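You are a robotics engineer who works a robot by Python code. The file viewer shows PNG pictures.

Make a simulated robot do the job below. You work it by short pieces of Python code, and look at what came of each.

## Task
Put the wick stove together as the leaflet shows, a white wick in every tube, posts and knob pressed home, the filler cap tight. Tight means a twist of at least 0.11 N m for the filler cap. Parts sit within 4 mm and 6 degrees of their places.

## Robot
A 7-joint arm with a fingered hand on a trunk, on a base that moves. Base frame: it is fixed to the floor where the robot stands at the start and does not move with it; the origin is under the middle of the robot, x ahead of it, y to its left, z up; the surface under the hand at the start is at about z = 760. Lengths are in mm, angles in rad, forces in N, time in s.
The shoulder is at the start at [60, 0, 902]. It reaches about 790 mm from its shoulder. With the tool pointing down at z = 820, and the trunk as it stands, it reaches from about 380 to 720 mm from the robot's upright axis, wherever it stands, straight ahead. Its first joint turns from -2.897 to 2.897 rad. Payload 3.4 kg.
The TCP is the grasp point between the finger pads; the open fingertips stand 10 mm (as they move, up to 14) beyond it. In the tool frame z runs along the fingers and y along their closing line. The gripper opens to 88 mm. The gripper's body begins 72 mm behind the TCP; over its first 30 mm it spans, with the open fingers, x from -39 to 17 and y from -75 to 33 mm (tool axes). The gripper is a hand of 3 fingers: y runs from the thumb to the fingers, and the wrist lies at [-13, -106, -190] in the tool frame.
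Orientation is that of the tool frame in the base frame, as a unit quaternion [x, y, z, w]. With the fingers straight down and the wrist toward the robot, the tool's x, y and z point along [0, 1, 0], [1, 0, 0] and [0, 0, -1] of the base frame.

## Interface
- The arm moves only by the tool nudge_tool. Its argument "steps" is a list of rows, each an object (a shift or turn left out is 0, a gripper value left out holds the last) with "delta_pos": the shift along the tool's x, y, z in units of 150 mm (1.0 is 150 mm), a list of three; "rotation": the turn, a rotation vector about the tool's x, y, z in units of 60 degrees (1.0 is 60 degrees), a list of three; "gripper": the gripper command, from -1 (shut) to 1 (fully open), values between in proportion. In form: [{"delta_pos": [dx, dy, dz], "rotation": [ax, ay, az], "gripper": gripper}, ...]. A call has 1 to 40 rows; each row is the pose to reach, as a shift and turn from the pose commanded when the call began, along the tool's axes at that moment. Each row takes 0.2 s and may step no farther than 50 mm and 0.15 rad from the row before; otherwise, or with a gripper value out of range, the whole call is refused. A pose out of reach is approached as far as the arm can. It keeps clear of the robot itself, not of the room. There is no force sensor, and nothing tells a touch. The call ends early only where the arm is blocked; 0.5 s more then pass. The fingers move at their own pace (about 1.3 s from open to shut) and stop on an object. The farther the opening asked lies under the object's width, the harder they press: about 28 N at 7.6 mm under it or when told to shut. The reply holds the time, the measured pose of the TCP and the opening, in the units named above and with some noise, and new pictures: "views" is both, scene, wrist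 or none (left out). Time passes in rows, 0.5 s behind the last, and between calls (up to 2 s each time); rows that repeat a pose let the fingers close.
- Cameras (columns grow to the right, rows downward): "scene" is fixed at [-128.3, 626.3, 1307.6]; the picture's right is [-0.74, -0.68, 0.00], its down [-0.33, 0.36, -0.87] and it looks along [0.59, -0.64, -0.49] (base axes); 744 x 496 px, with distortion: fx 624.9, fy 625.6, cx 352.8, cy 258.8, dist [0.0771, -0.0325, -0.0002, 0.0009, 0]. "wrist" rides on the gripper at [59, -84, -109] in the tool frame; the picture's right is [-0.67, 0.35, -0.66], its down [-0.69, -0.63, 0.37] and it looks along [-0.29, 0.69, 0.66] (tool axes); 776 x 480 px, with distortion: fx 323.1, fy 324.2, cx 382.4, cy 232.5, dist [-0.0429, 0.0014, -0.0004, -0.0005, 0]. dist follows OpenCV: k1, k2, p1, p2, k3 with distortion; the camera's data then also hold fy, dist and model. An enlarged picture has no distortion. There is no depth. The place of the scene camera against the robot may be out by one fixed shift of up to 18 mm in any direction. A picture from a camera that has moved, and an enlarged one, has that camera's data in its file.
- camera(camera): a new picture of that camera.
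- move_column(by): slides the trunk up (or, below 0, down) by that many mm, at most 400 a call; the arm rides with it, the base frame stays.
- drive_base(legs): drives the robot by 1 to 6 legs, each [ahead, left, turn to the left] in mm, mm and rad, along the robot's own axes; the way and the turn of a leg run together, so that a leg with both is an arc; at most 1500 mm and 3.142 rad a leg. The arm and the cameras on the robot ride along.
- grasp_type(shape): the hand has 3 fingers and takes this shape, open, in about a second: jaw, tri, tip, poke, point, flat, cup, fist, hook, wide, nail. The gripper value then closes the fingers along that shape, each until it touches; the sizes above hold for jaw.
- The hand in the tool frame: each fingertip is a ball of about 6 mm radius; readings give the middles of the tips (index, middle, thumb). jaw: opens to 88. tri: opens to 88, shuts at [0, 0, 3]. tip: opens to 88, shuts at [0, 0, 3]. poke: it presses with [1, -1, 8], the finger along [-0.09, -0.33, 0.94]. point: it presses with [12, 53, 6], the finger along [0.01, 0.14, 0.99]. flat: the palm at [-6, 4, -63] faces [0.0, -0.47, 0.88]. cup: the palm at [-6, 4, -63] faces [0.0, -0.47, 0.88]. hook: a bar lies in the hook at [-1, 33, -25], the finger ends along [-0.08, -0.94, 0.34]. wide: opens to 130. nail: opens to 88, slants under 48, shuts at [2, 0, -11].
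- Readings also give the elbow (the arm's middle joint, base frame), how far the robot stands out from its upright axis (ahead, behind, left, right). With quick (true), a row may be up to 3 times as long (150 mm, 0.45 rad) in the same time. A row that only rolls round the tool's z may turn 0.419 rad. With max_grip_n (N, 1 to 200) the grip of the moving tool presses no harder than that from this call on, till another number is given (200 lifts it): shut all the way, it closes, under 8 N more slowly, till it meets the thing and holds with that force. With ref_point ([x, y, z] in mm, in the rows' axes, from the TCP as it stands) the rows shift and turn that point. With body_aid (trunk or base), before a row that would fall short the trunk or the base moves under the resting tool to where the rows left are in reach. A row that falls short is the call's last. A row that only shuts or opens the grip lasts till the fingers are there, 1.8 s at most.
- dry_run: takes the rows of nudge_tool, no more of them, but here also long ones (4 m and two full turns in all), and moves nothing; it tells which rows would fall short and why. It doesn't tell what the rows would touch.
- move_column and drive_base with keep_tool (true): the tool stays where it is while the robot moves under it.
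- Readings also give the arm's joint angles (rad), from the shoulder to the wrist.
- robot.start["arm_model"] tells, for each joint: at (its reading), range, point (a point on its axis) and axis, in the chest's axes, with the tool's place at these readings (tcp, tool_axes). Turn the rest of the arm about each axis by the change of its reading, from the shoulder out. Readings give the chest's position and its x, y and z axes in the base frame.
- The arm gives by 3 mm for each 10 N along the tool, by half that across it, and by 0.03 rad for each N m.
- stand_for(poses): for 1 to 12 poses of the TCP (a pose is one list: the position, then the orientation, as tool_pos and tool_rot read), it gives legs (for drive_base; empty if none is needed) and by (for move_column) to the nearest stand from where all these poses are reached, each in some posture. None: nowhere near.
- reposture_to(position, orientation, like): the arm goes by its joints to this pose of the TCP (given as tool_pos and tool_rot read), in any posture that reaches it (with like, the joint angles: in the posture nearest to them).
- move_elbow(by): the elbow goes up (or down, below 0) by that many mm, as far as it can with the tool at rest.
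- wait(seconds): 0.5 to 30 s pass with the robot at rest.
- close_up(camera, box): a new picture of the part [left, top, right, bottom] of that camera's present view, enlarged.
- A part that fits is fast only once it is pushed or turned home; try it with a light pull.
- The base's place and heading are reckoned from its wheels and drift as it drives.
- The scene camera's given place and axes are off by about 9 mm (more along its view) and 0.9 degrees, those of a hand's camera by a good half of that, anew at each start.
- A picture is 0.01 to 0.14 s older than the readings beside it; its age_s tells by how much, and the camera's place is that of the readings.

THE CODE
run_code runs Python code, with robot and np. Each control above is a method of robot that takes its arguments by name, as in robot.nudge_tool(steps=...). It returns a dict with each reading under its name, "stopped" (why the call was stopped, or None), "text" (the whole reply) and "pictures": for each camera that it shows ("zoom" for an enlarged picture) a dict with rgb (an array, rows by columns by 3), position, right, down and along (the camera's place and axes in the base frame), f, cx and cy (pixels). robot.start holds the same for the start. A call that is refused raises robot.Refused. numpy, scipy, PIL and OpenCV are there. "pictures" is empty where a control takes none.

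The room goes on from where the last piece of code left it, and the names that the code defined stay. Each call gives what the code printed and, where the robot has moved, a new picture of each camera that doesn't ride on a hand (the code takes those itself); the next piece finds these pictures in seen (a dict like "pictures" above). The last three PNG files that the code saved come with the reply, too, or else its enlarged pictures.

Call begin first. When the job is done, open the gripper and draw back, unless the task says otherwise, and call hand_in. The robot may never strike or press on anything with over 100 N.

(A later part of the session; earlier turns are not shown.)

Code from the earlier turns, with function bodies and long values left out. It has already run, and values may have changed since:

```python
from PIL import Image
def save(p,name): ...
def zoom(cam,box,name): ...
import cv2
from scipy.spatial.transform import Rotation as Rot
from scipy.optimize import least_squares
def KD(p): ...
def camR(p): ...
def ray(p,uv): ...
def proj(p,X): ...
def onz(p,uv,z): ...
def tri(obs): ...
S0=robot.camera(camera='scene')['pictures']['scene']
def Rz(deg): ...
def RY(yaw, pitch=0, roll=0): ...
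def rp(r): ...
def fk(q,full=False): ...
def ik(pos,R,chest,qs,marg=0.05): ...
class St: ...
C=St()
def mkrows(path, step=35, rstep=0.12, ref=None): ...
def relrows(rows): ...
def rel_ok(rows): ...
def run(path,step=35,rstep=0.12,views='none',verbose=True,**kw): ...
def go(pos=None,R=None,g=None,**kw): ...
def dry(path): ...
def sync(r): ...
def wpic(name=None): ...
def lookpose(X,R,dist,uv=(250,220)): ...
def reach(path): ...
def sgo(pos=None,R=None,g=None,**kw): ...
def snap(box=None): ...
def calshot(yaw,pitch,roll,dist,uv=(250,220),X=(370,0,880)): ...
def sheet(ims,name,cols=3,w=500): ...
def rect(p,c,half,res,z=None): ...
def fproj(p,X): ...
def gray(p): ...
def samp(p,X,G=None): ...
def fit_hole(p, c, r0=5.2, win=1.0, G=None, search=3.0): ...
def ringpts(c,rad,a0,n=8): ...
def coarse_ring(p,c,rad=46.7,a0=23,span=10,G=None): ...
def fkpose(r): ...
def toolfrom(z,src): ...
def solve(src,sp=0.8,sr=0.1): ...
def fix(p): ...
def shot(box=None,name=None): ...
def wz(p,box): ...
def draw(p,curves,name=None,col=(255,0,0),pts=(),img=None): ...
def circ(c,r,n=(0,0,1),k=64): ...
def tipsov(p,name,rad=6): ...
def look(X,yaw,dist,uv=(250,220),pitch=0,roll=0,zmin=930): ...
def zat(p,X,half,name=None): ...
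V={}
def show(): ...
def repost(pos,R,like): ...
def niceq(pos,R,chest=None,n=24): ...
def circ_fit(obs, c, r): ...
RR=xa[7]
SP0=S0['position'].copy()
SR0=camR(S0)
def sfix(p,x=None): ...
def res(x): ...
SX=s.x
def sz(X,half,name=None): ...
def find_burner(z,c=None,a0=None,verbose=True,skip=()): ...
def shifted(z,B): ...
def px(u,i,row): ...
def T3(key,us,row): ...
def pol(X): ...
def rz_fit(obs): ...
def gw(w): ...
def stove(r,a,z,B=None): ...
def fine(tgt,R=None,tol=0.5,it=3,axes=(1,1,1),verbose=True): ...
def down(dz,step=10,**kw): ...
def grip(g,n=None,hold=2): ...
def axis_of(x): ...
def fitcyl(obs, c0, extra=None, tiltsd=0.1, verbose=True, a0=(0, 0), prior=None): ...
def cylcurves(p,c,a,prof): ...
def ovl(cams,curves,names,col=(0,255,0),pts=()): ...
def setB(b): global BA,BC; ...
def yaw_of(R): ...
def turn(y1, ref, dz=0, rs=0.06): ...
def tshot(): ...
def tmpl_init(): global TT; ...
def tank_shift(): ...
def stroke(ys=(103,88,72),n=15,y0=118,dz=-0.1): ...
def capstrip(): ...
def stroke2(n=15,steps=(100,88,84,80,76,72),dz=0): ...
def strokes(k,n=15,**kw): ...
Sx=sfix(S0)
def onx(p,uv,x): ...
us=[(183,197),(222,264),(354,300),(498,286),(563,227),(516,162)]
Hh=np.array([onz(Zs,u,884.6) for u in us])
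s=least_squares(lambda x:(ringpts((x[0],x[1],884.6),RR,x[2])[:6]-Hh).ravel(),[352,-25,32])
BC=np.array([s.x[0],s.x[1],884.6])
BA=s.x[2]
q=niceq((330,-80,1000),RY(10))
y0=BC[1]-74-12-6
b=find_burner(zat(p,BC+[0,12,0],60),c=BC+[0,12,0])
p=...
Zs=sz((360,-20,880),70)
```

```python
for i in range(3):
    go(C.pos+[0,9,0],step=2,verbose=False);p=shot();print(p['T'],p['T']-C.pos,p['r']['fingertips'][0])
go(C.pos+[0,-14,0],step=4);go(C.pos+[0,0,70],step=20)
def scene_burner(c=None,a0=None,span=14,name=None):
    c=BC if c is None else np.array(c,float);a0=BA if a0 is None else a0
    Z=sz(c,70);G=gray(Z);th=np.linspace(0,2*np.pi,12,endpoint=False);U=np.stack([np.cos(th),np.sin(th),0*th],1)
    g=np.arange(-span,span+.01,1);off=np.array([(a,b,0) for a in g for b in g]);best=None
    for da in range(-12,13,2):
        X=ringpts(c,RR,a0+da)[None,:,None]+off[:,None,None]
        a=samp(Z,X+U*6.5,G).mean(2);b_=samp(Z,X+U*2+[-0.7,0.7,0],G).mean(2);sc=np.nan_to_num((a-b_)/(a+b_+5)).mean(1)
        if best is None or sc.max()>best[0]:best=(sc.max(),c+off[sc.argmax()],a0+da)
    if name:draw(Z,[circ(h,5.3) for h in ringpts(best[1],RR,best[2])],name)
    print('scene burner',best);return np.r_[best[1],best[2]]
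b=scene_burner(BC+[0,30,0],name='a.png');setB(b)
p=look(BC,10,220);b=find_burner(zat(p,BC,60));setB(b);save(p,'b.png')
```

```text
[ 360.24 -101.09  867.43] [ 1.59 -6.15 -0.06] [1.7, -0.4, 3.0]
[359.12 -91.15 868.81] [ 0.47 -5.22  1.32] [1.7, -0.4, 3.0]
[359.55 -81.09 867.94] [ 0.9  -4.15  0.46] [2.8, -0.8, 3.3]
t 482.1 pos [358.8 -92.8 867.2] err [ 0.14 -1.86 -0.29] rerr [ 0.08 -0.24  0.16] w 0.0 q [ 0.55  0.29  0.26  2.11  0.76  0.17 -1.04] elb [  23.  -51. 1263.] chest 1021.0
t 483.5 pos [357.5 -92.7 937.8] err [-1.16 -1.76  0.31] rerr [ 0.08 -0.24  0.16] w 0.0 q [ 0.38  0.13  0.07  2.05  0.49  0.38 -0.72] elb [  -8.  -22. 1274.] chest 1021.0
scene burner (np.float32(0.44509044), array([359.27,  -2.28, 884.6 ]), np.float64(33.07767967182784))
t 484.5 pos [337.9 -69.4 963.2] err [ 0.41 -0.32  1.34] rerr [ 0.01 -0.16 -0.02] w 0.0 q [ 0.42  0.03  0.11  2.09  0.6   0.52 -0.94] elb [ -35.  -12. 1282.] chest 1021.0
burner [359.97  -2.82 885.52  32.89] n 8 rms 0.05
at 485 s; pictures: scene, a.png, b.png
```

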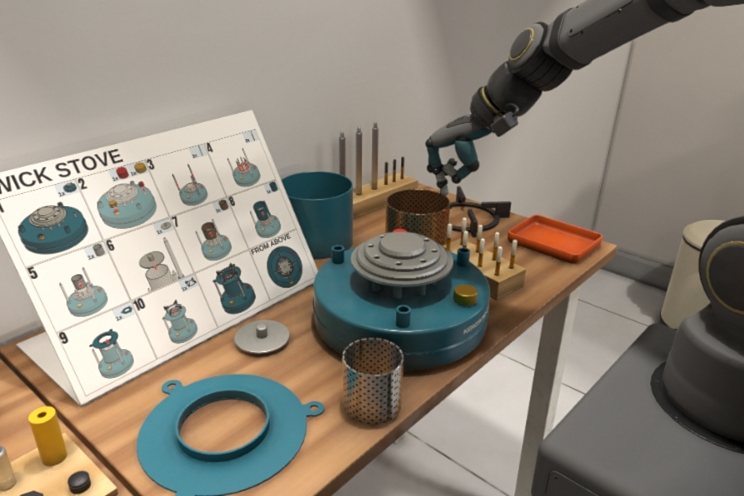

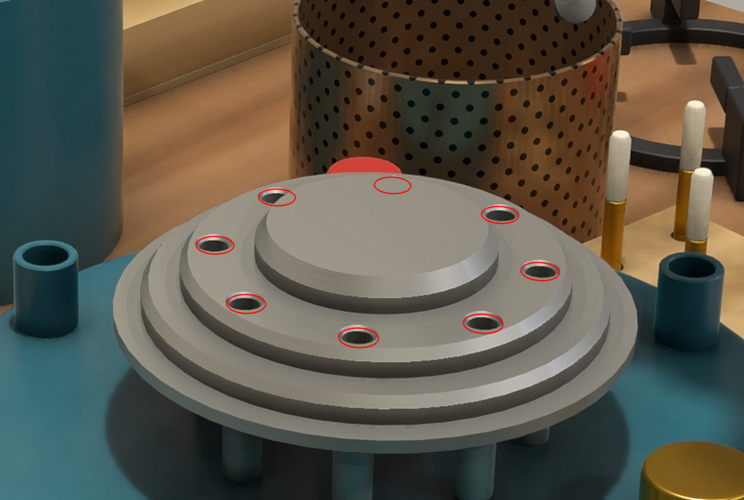

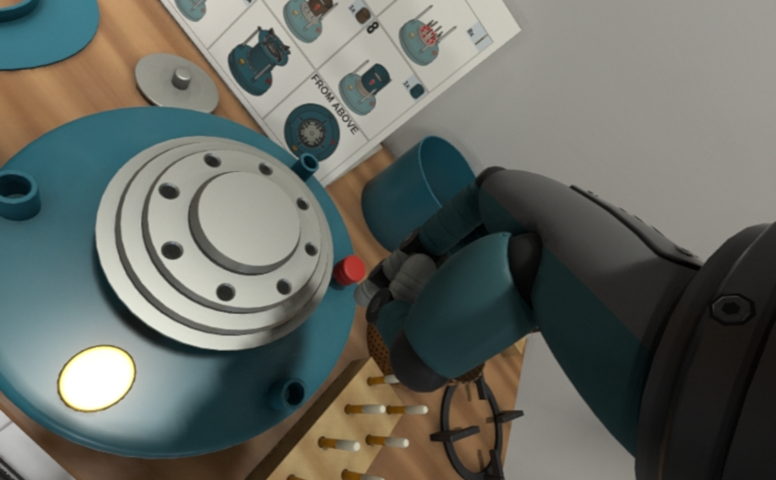

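```python
for c_,u in ((V['fc'],(143,67)),(V['fc'],(405,178)),(V['fb'],(298,115)),(V['fb'],(415,270)),(V['fa'],(322,123)),(Sx,(423,184))):print(onz(c_,u,760))
im=V['fb']['rgb'][40:300,240:500];Image.fromarray(cv2.resize(im,None,fx=3,fy=3)).save('a.png')
SO=[stove(111.4,a,852.7) for a in (0,120,240)];print(np.array(SO))
for cz in (1020,1090):
    print('chest',cz)
    for n,X in [('p0',(689,-222,905)),('p0h',(689,-222,960)),('p2',(684,-313,905)),('p2h',(684,-313,960))]+[('s%d'%i,SO[i]+[0,0,dz]) for i in range(3) for dz in (125,170)]:
        print(' ',n.ljust(4),''.join('#' if niceq(np.array(X,float),RY(y),(0,-135,cz),n=4) is not None else '.' for y in range(-90,121,15)))
```

```text
[737.58 -27.62 760.  ]
[ 735.37 -482.06  760.  ]
[ 740.86 -145.74  760.  ]
[ 732.49 -458.15  760.  ]
[ 741.93 -163.16  760.  ]
[ 663.89 -461.25  760.  ]
[[ 469.54   17.28  852.7 ]
 [ 287.78   82.02  852.7 ]
 [ 322.59 -107.76  852.7 ]]
chest 1020
  p0   ..#######......
  p0h  ...#####.......
  p2   ..######.......
  p2h  ...####........
  s0   ###############
  s0   ###############
  s1   ###############
  s1   ###############
  s2   ###.......#####
  s2   #####...#######
chest 1090
  p0   ..#######......
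  p0h  ..#######......
  p2   ..######.......
  p2h  ..######.......
  s0   ###############
  s0   ###############
  s1   ######.....####
  s1   #######...#####
  s2   ##.........####
  s2   ###.......#####
at 485 s; pictures: a.png
```

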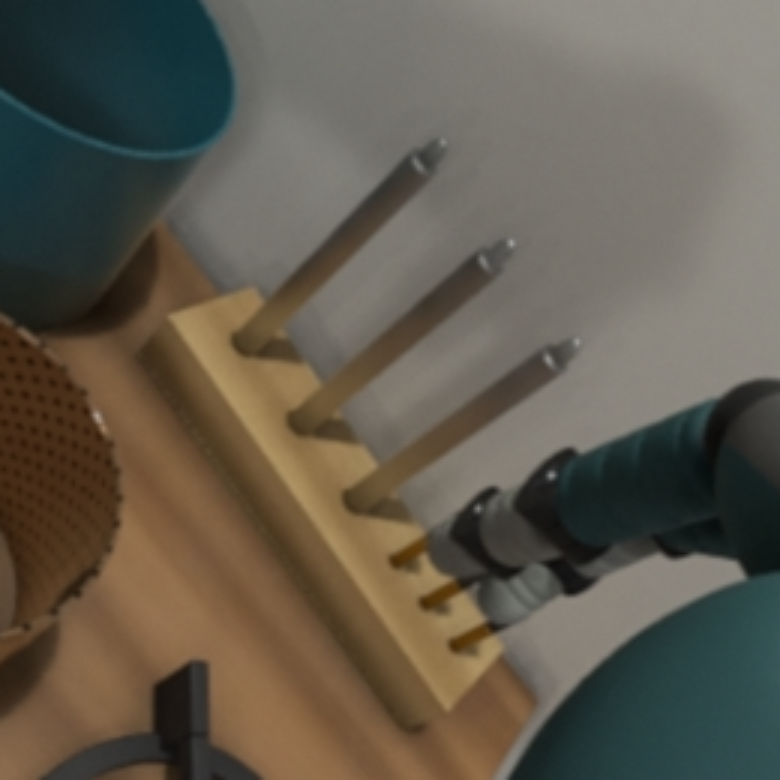

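```python
robot.grasp_type(shape='tri');C.grip=1
sgo((310,-20,1020),RY(10),g=gw(40))
W={'post0':np.array([689.9,-222.5,933.4]),'post1':np.array([686.4,-267.4,933.4]),'post2':np.array([683.4,-312.6,933.4]),'shell':np.array([643,-101,873.]),'outer':np.array([494,-217,850.]),'grate':np.array([470,-380,765.]),'inner':np.array([262,165,840.]),'lid':np.array([468,172,780.]),'plate':np.array([362,322,762.])}
def drive_to(x,y):
    r=robot.wait(seconds=0.5);bx,by,h=r['robot x, y, heading'];d=np.array([x-bx,y-by]);c,s=np.cos(h),np.sin(h)
    r=robot.drive_base(legs=[[float(c*d[0]+s*d[1]),float(-s*d[0]+c*d[1]),0.0]]);print(r['stopped'],r['robot x, y, heading'])
    r=robot.wait(seconds=1);sync(r);return r
def reframe(b):
    global SP0,SR0,SX
    dth=b[3]-BA;M=Rz(dth);t=np.array([b[0],b[1],0])-M@np.array([BC[0],BC[1],0])
    print('reframe dth %.2f'%dth,'shift at burner',b[:2]-BC[:2])
    s=sfix(S0);SP0=M@s['position']+t;SR0=M@camR(s);SX=np.zeros(6)
    for k in W:W[k]=M@W[k]+t
    setB(b)
def measure_burner(views,dist=220):
    bs=[]
    for yaw in views:
        p=look(BC,yaw,dist)
        if p is None:continue
        b=find_burner(zat(p,BC,60))
        if b is not None:bs.append(b)
    return np.mean(bs,0)
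r=drive_to(0,-135);show()
```

```text
t 487.7 pos [ 310.2  -21.2 1020.5] err [ 0.2 -1.2  0.5] rerr [-0.06 -0.25 -0.02] w 40.0 q [ 0.38 -0.2   0.18  2.12  0.43  0.65 -0.64] elb [ -91.   13. 1285.] chest 1021.0
None [-0.9, -138.0, -0.001]
t 490.8 pos [ 443.2 -157.6 1021. ] err [0. 0. 0.] rerr [0. 0. 0.] w 40.1 q [ 0.38 -0.2   0.18  2.12  0.43  0.65 -0.64] elb [  44. -125. 1284.] chest 1022.1
at 491 s; pictures: scene
```

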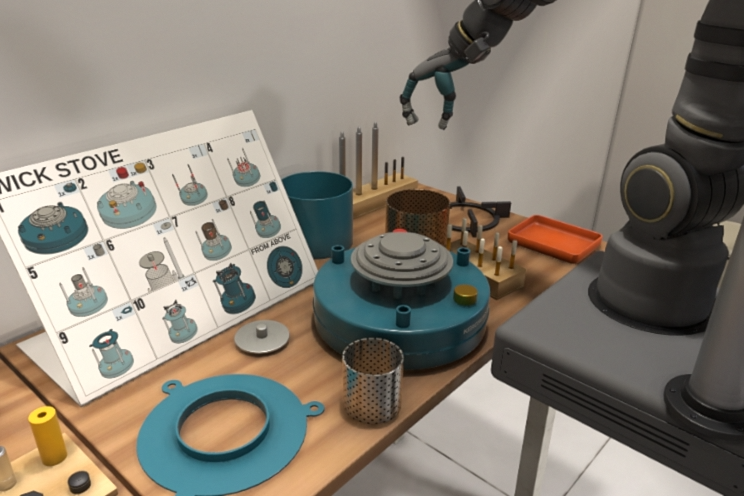

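```python
b=measure_burner((60,35),240);reframe(b)
q=niceq((600,-260,1000),RY(0));print(q)
sgo((480,-200,1020),RY(15));repost((600,-260,1000),RY(0),q)
pa=shot(name='a.png');za=zat(pa,W['post1']-[0,0,50],100)
draw(za,[np.array([W[k],W[k]-[0,0,140]]) for k in ('post0','post1','post2')],'b.png');
```

```text
t 493.0 pos [392.5 -72.5 978.8] err [ 0.44 -0.71  0.01] rerr [-0.08  0.14 -0.02] w 40.1 q [ 0.17 -0.12  0.05  2.18  0.76  0.95 -1.58] elb [  63. -137. 1283.] chest 1022.1
burner [361.43  -2.61 885.38  32.99] n 8 rms 0.04
t 494.8 pos [359.  -78.1 977.3] err [-0.9   0.79 -1.49] rerr [-0.05 -0.1   0.33] w 40.1 q [ 0.21 -0.42  0.13  2.44  0.72  0.72 -1.16] elb [  -8. -118. 1276.] chest 1022.1
burner [361.29  -2.14 884.67  32.94] n 8 rms 0.04
reframe dth 0.07 shift at burner [1.39 0.45]
[ 0.33  0.46  0.04  1.38  0.26  0.69 -0.45]
t 497.1 pos [ 480.2 -200.7 1018.7] err [ 0.2 -0.7 -1.3] rerr [0.21 0.27 0.11] w 40.1 q [ 0.37  0.    0.06  1.92  0.51  0.73 -0.87] elb [  92. -150. 1282.] chest 1022.1
t 498.6 pos [ 600.1 -258.  1000.1] err [0.1 2.  0.1] rerr [ 0.08 -0.08 -0.16] w 40.2 q [ 0.33  0.46  0.04  1.39  0.26  0.69 -0.45] elb [ 202. -183. 1241.] chest 1021.9
at 499 s; pictures: scene, a.png, b.png
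```

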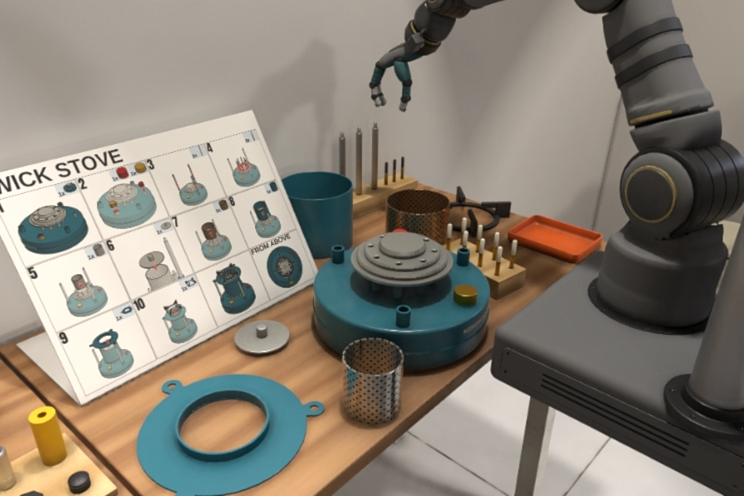

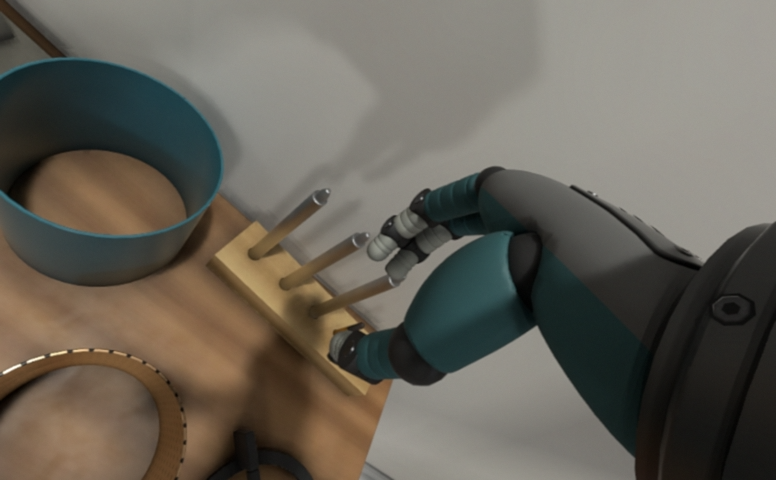

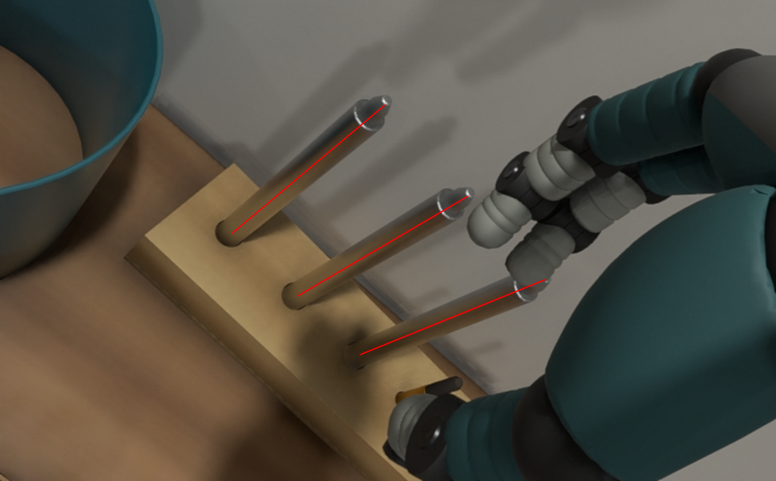

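```python
sgo((670,-245,975),RY(0),g=gw(32))
pb=shot();zb=zat(pb,W['post1']+[0,10,-10],60,'a.png');Zp=sz(W['post1']-[0,0,10],45,'b.png')
draw(zb,[],'a.png',pts=[W[k] for k in ('post0','post1','post2')]);draw(Zp,[],'b.png',pts=[W[k] for k in ('post0','post1','post2')]);print(pb['r']['fingertips'])
```

```text
t 500.3 pos [ 671.5 -244.7  974.1] err [ 1.5  0.3 -0.9] rerr [0. 0. 0.] w 32.0 q [ 0.23  0.78  0.01  0.96  0.19  0.78 -0.33] elb [ 262. -187. 1183.] chest 1021.9
[[6.6, 21.6, 1.8], [-6.8, 21.9, 3.3], [-0.4, -22.9, 2.2]]
at 501 s; pictures: scene, a.png, b.png
```

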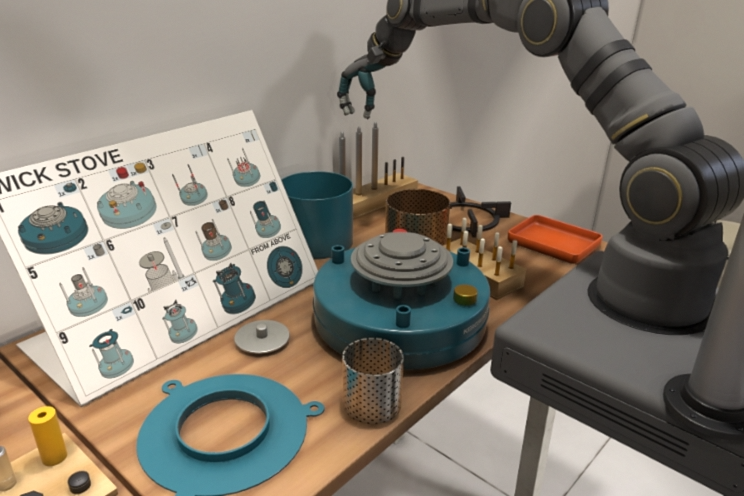

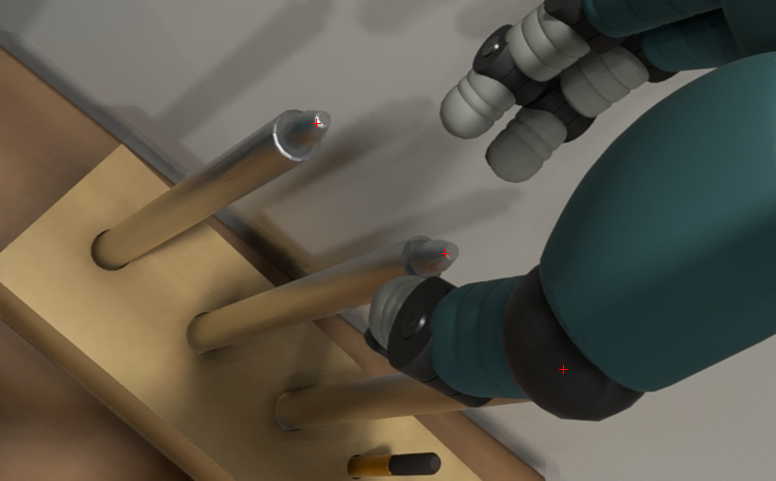

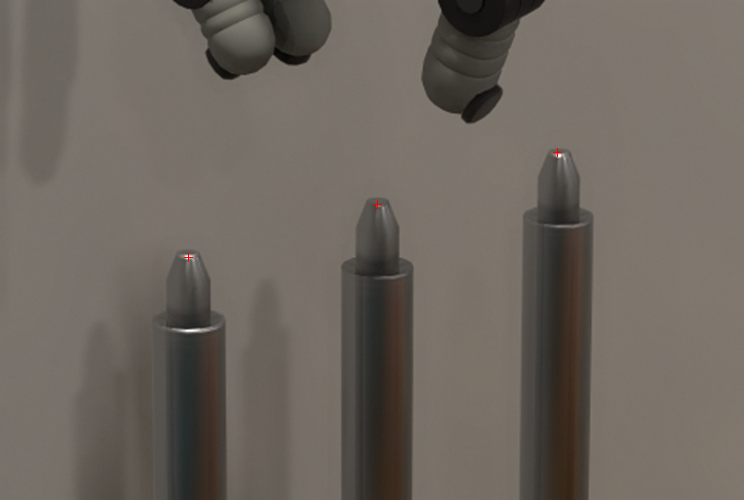

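```python
for k,o in (('post0',[(zb,(324,120)),(Zp,(188,252)),(za,(388,101))]),('post1',[(zb,(452,251)),(Zp,(378,201)),(za,(470,193))])):
    X,e=tri(o);print(k,X,e,X-W[k]);W[k]=X
print(tri([(zb,(297,135)),(Zp,(189,321))]),tri([(zb,(112,250)),(za,(230,232))]))
W['post2']+=[0.3,0,0.8]
def pick_post(k):
    X=W[k]
    sgo((X[0],X[1],965),RY(0),g=gw(32));p=fine((X[0],X[1],948),it=1,verbose=False)
    down(40,step=10,verbose=False);p=fine((X[0],X[1],908),it=2,tol=0.6)
    return p
p=pick_post('post0');zat(p,p['T'],35,'a.png');sz(p['T'],40,'b.png');
```

```text
post0 [ 692.8  -222.28  934.27] [0.41, 0.57, 0.69] [ 1.24 -0.62  0.87]
post1 [ 689.16 -267.25  933.86] [0.44, 0.6, 0.67] [ 1.06 -0.69  0.46]
(array([ 693.04, -222.69,  921.41]), [0.4, 0.4]) (array([ 690.32, -221.09,  795.74]), [0.47, 0.47])
t 501.6 pos [ 693.7 -222.4  965.9] err [ 0.9  -0.12  0.9 ] rerr [ 0.    0.   -0.08] w 32.5 q [ 0.17  0.89 -0.02  0.8   0.17  0.82 -0.26] elb [ 279. -177. 1159.] chest 1021.9
fine 2 T [ 693.5  -222.13  908.4 ] e [-0.7  -0.15 -0.4 ] off [ 0.75 -0.54  0.53] tilt [ 0.1  -0.18 -0.07]
at 507 s; pictures: scene, a.png, b.png
```

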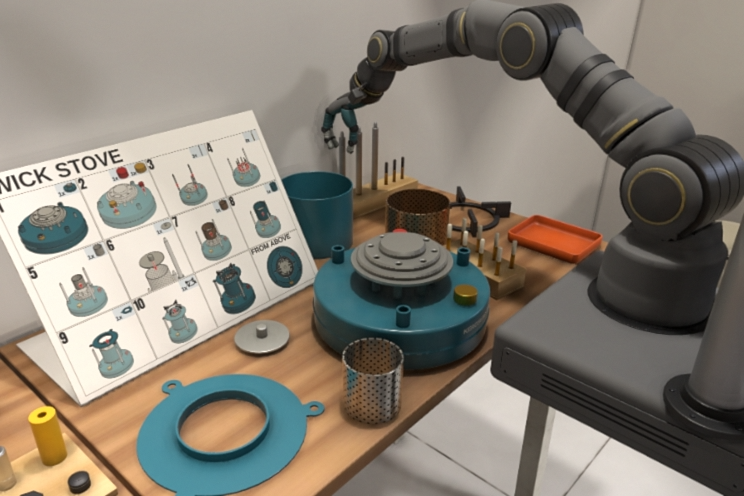

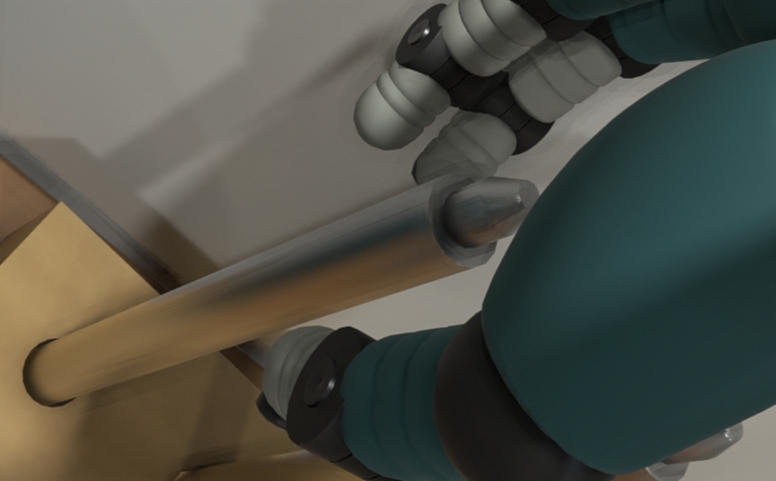

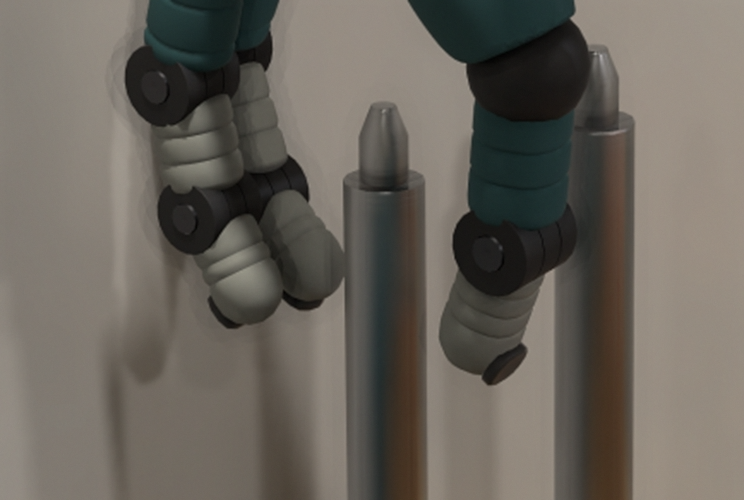

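```python
grip(-1,12);p=shot();zat(p,p['T'],35,'a.png')
go(C.pos+[0,0,15],step=4);go(C.pos+[0,0,35],step=7)
p=shot();print(p['T'],p['r']['fingertips']);z=zat(p,p['T']-[0,0,60],75,'b.png');Z=sz(p['T']-[0,0,60],105,'c.png')
```

```text
grip w 5.9 [[7.2, 6.1, 2.4], [-8.6, 5.6, 2.3], [-0.2, -10.9, 1.6]]
t 511.0 pos [ 694.9 -222.6  922.8] err [ 2.15 -1.01 -0.08] rerr [ 0.   -0.16 -0.08] w 5.5 q [ 0.18  0.91 -0.    0.91  0.17  0.69 -0.28] elb [ 285. -177. 1155.] chest 1021.9
t 512.8 pos [ 693.9 -221.5  957.4] err [ 1.15  0.09 -0.48] rerr [ 0.   -0.16 -0.08] w 4.6 q [ 0.18  0.89 -0.01  0.83  0.17  0.79 -0.26] elb [ 280. -178. 1160.] chest 1021.9
[ 693.44 -222.42  957.65] [[7.9, 5.1, 3.3], [-8.6, 5.6, 2.3], [-0.4, -11.1, 1.2]]
at 513 s; pictures: scene, a.png, b.png, c.png
```

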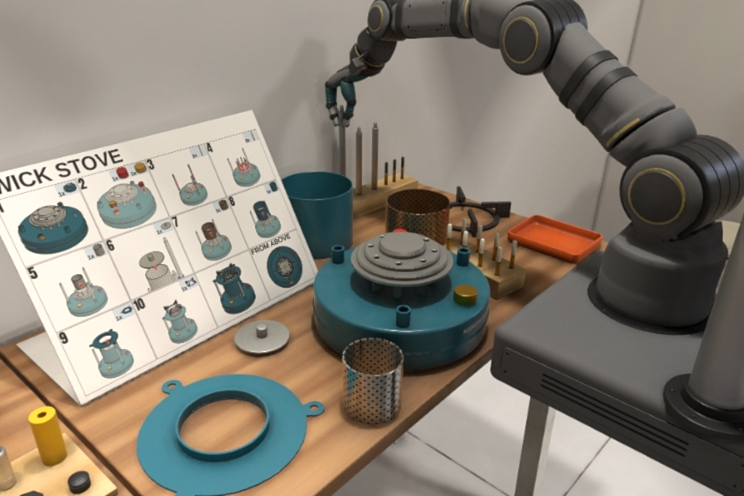

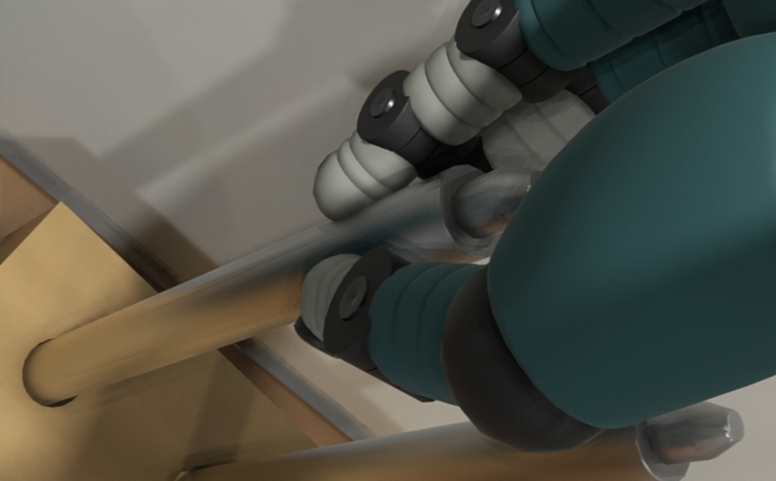

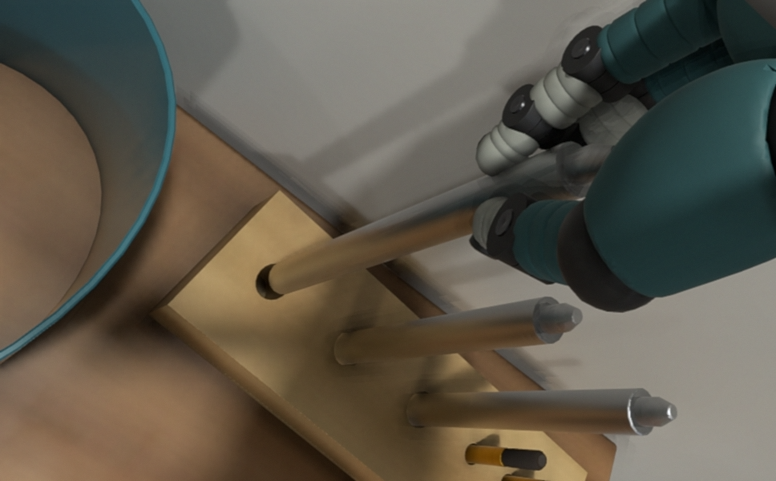

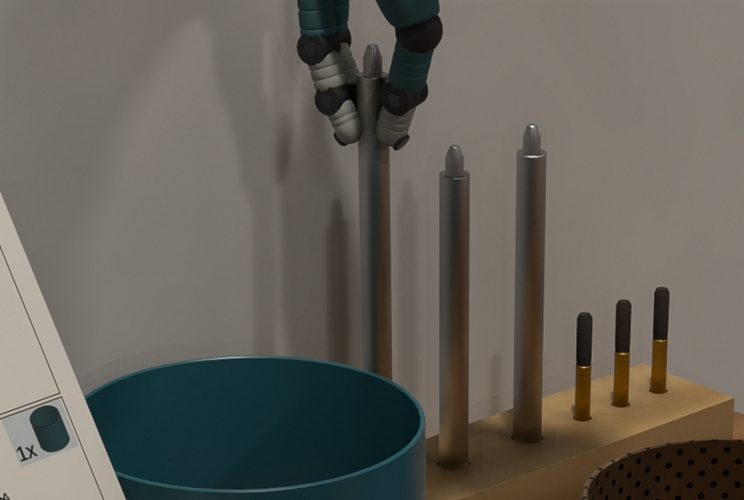

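```python
sgo((630,-222,1000),step=20);sgo((590,-222,1075),step=20);sgo((470,-150,1075),step=25)
SO=[stove(111.4,a,852.7) for a in (0,120,240)]
sgo(SO[0]+[0,0,220],RY(20),step=25);sgo(SO[0]+[0,0,175],step=15)
p=shot();print(p['T'],p['r']['fingertips'],SO[0])
z=zat(p,p['T']-[0,0,70],75,'a.png');Z=sz(p['T']-[0,0,75],115,'b.png')
```

```text
t 514.7 pos [ 631.  -224.3  999.4] err [ 1.  -2.3 -0.6] rerr [ 0.   -0.16 -0.16] w 4.6 q [ 0.21  0.55  0.01  1.25  0.18  0.71 -0.31] elb [ 220. -175. 1226.] chest 1021.9
t 516.3 pos [ 589.8 -222.9 1074.2] err [-0.2 -0.9 -0.8] rerr [ 0.    0.   -0.16] w 4.0 q [ 0.23  0.36 -0.    1.29  0.18  0.86 -0.3 ] elb [ 180. -165. 1253.] chest 1021.9
t 518.1 pos [ 469.4 -150.2 1077.2] err [-0.6 -0.2  2.2] rerr [ 0.   -0.16 -0.16] w 3.9 q [ 0.14 -0.16  0.05  1.9   0.09  0.75 -0.13] elb [  55. -135. 1286.] chest 1021.9
t 520.6 pos [ 472.2   17.2 1071.2] err [ 1.29 -0.66 -1.5 ] rerr [-0.04 -0.25 -0.05] w 2.9 q [-0.05 -0.05  0.27  1.8   0.04  0.74 -0.05] elb [  76. -129. 1287.] chest 1021.9
t 521.8 pos [ 472.2   16.8 1027.8] err [ 1.29 -1.06  0.1 ] rerr [-0.04 -0.25 -0.05] w 3.2 q [-0.05 -0.02  0.27  1.92  0.04  0.6  -0.04] elb [  86. -127. 1283.] chest 1021.9
[ 472.63   16.62 1027.65] [[6.6, 5.6, 3.0], [-7.5, 6.1, 3.5], [-1.3, -11.1, 2.4]] [470.91  17.86 852.7 ]
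at 522 s; pictures: scene, a.png, b.png
```

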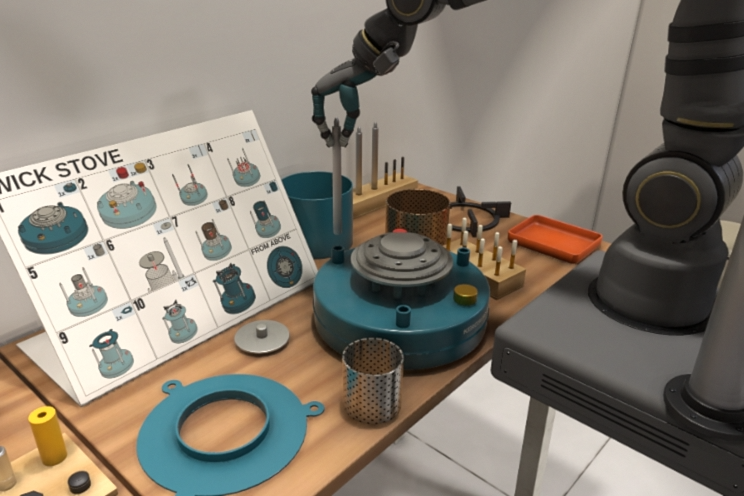

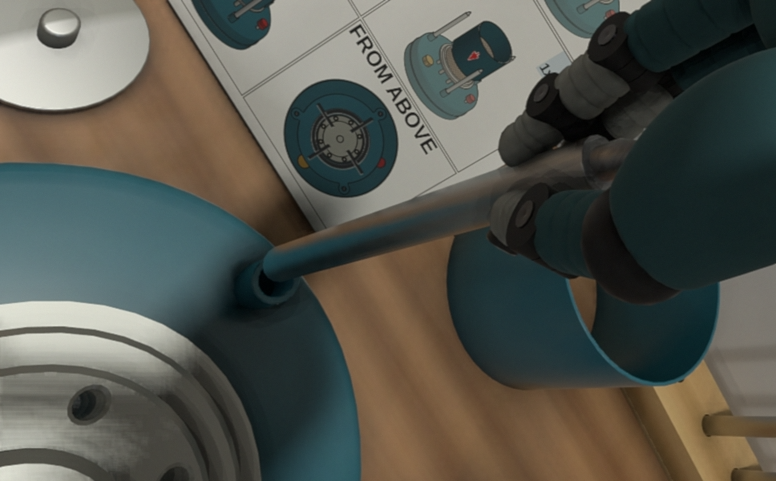

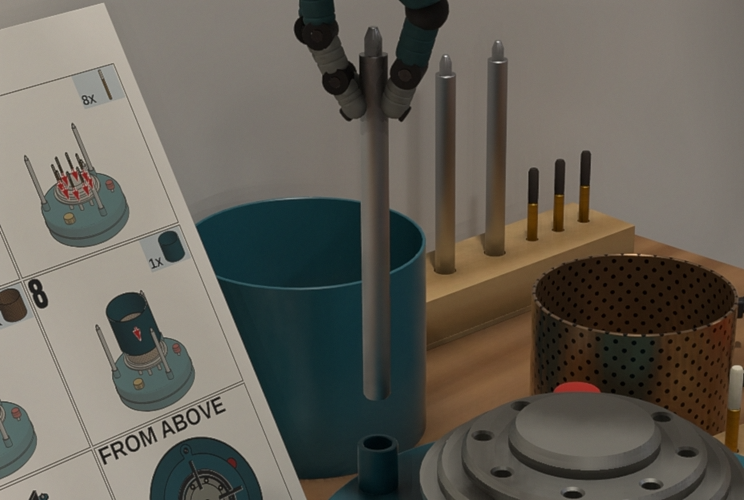

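```python
z2=zat(p,SO[0]+[0,0,20],30,'a.png');Z2=sz(SO[0]+[0,0,15],32,'b.png')
c,a,ex=fitcyl([(Z,'p',0,0,[(373,28)]),(Z,'m',0,0,[(374,200),(376,380)]),(z,'m',0,0,[(280,262),(400,220),(470,198)]),(z,'p',13,0,[(598,160)]),(Z,'c','L',6.2,[(377,400)])],p['T']+[0,0,26],{'L':170})
print('bottom',c-a*ex[0],'tool tip',p['TR'].T@(c-p['T']))
```

```text
top [ 473.65   15.19 1056.65] tilt deg [ 2.88 -3.14] {'L': np.float64(173.52)} rms mm 0.42 max 0.90
bottom [464.95  24.68 883.61] tool tip [ -1.69   0.61 -28.99]
at 522 s; pictures: a.png, b.png
```

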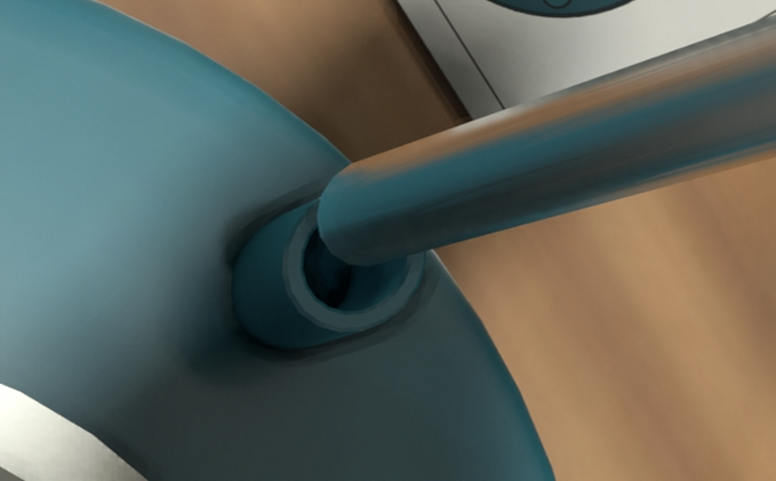

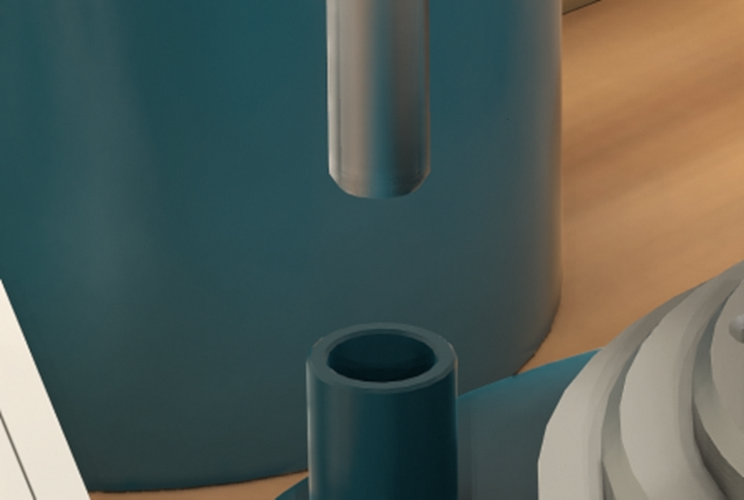

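```python
def align_rot(a):
    v=np.cross(a,[0,0,1.]);s=np.linalg.norm(v)
    return np.eye(3) if s<1e-9 else Rot.from_rotvec(v/s*np.arcsin(s)).as_matrix()
def place_obj(p,foot,a,target,yawadd=0,**kw):
    # move so that the held object's foot goes to target and its axis is upright
    M=Rz(yawadd)@align_rot(a);off=p['T']-C.pos
    newT=np.array(target)+M@(p['T']-foot)
    return sgo(newT-off,M@C.R,**kw)
place_obj(p,c-a*ex[0],a,SO[0]+[0,0,18],yawadd=45,step=10,rstep=0.08)
def postviews(S,h=18):
    p=shot();z=zat(p,S+[0,0,h+10],30);zt=zat(p,p['T']-[0,0,10],30);Z=sz(S+[0,0,h/2],30);Zt=sz(p['T']+[0,0,0],38)
    Image.fromarray(np.hstack([z['rgb'],zt['rgb']])).save('a.png');Image.fromarray(np.hstack([Z['rgb'],Zt['rgb']])).save('b.png');print(p['T'],p['r']['fingertips'],p['r']['width'])
    return p,z,zt,Z,Zt
p,z,zt,Z,Zt=postviews(SO[0])
```

```text
t 524.9 pos [ 471.3   18.6 1015.2] err [ 1.69 -0.69 -0.02] rerr [ 0.06 -0.06 -0.2 ] w 2.7 q [ 0.04  0.12  0.2   1.81  0.66  0.87 -1.35] elb [ 125. -133. 1274.] chest 1021.9
[ 471.15   18.84 1015.46] [[7.0, 5.4, 3.9], [-7.5, 6.1, 3.5], [0.3, -11.5, 3.4]] 2.7
at 525 s; pictures: scene, a.png, b.png
```

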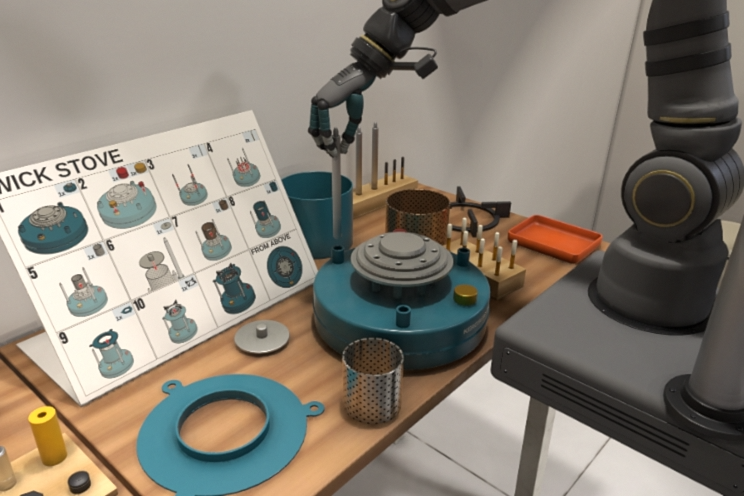

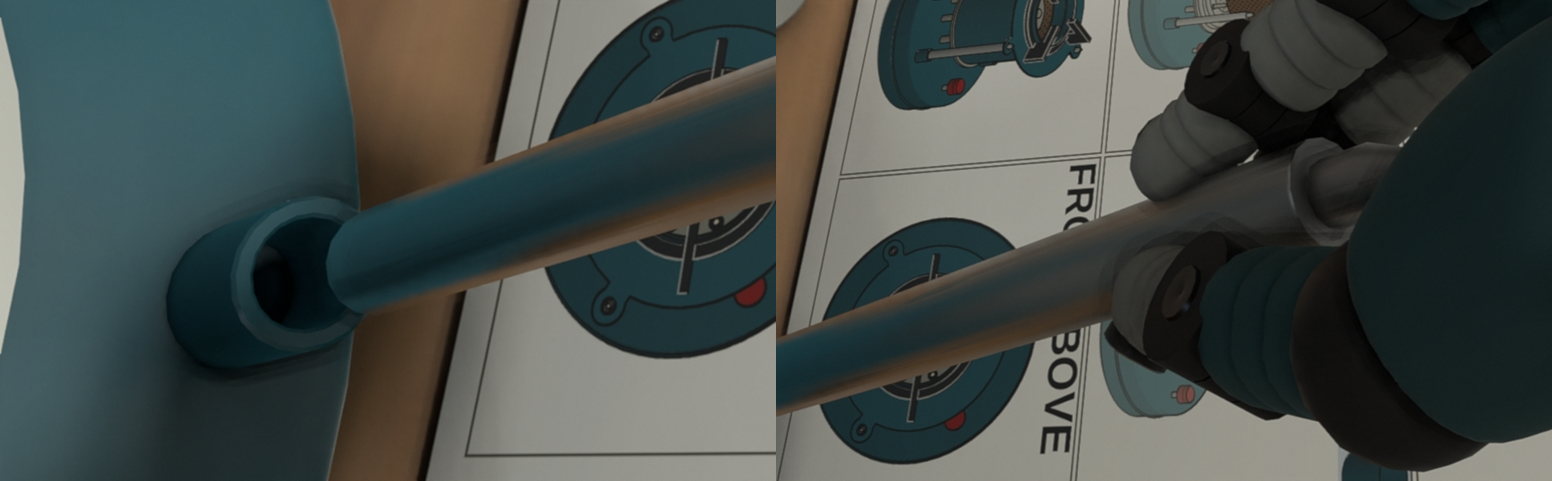

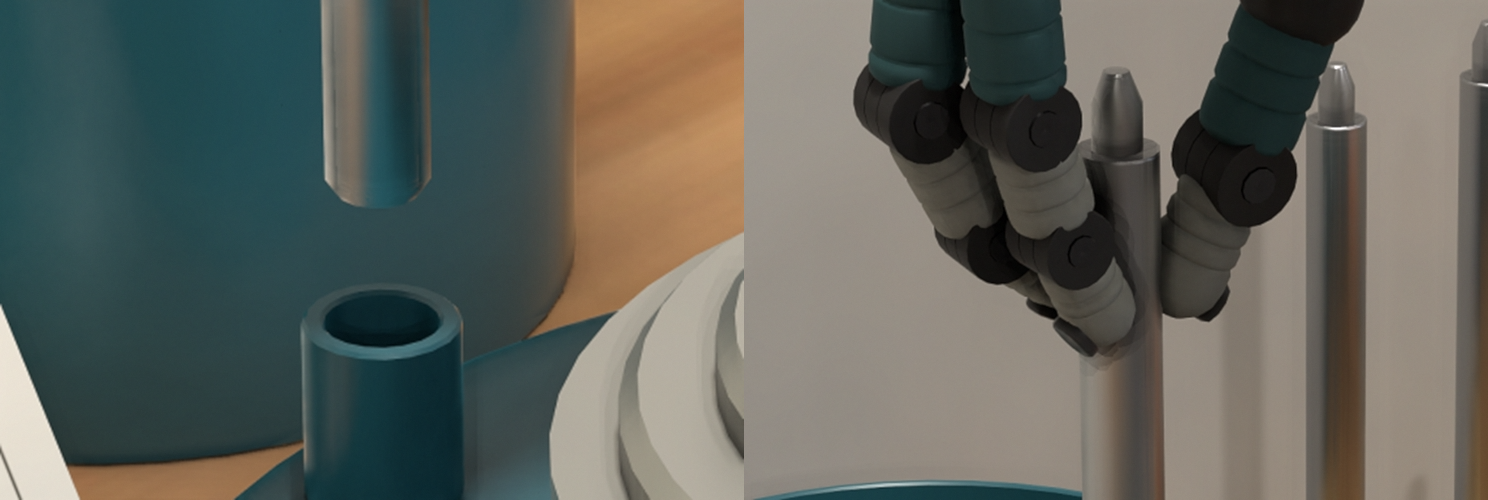

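```python
c,a,ex=fitcyl([(Zt,'p',0,0,[(372,71)]),(Zt,'s',0,'r',[(416,170),(338,480),(421,480)]),(Z,'s',0,'r',[(322,20),(430,20),(324,170),(431,170)]),(Z,'c','L',4.9,[(378,208)]),
 (z,'s',0,'r',[(370,206),(420,301),(740,70),(740,212)]),(zt,'s',0,'r',[(10,333),(10,412),(330,212),(320,320)]),(z,'c','L2','r',[(328,262)])],p['T']+[0,0,28],{'L':172,'L2':170,'r':6.2},prior=lambda x:[(x[5]-x[6]-1.5)/1])
foot=c-a*ex[0]
S,e=tri([(Z,(382,319)),(z,(304,272))]);print('socket',S,e,'foot',foot,'diff',S-foot)
```

```text
top [ 471.32   18.86 1043.85] tilt deg [-0.39  0.69] {'L': np.float64(174.05), 'L2': np.float64(170.9), 'r': np.float64(6.4)} rms mm 0.14 max 0.48
socket [471.28  17.44 852.67] [0.2, 0.2] foot [472.5   16.77 869.82] diff [ -1.23   0.67 -17.15]
at 525 s; pictures: none, as the robot has not moved
```

```python
def held(p,X): return p['TR'].T@(X-p['T'])
def world(p,x): return p['T']+p['TR']@x
ft=held(p,foot);at=p['TR'].T@a
place_obj(p,foot,a,S+[0,0,4],step=5)
p=shot();f=world(p,ft);print(f-S)
z=zat(p,S+[0,0,8],25);Z=sz(S+[0,0,3],25)
Image.fromarray(np.hstack([z['rgb'],Z['rgb'][:481]])).save('a.png')
```

```text
t 527.0 pos [ 470.2   18.2 1000.5] err [ 0.83 -0.01 -1.6 ] rerr [-0.23 -0.19 -0.08] w 2.7 q [ 0.04  0.13  0.2   1.83  0.69  0.84 -1.39] elb [ 131. -137. 1275.] chest 1021.9
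[-0.34 -0.27  2.8 ]
at 528 s; pictures: scene, a.png
```

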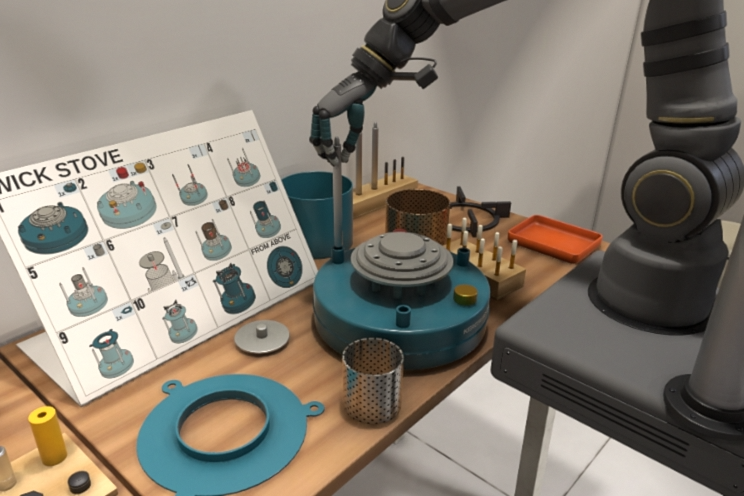

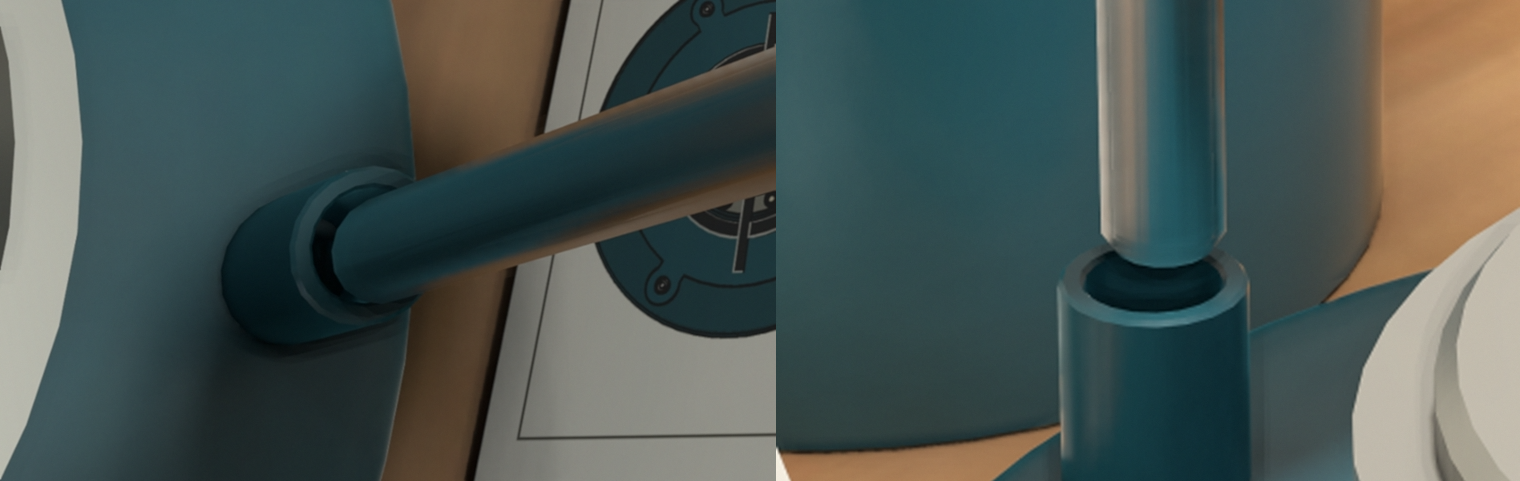

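```python
go(C.pos+[0.1,1.2,-1.5],verbose=False)
for i in range(5):
    down(5,step=2.5,verbose=False);p=shot();f=world(p,ft);print(f-S,p['T']-C.pos,p['r']['width'])
    if p['T'][2]-C.pos[2]>1.5:break
z=zat(p,S+[0,0,8],25);Z=sz(S+[0,0,3],25);Zt=sz(p['T'],38)
Image.fromarray(np.hstack([z['rgb'],Z['rgb'][:481]])).save('a.png');save(Zt,'b.png')
```

```text
[-1.75  0.52 -2.84] [-0.28 -0.29 -0.1 ] 3.0
[-1.8   0.82 -7.95] [-0.24 -0.27 -0.21] 3.0
[ -0.56   0.92 -11.68] [0.93 0.08 1.06] 3.0
[ -1.03   0.5  -18.06] [ 0.64 -0.41 -0.32] 3.0
[ -0.82   0.03 -22.12] [ 0.39 -0.88  0.61] 3.6
at 535 s; pictures: scene, a.png, b.png
```

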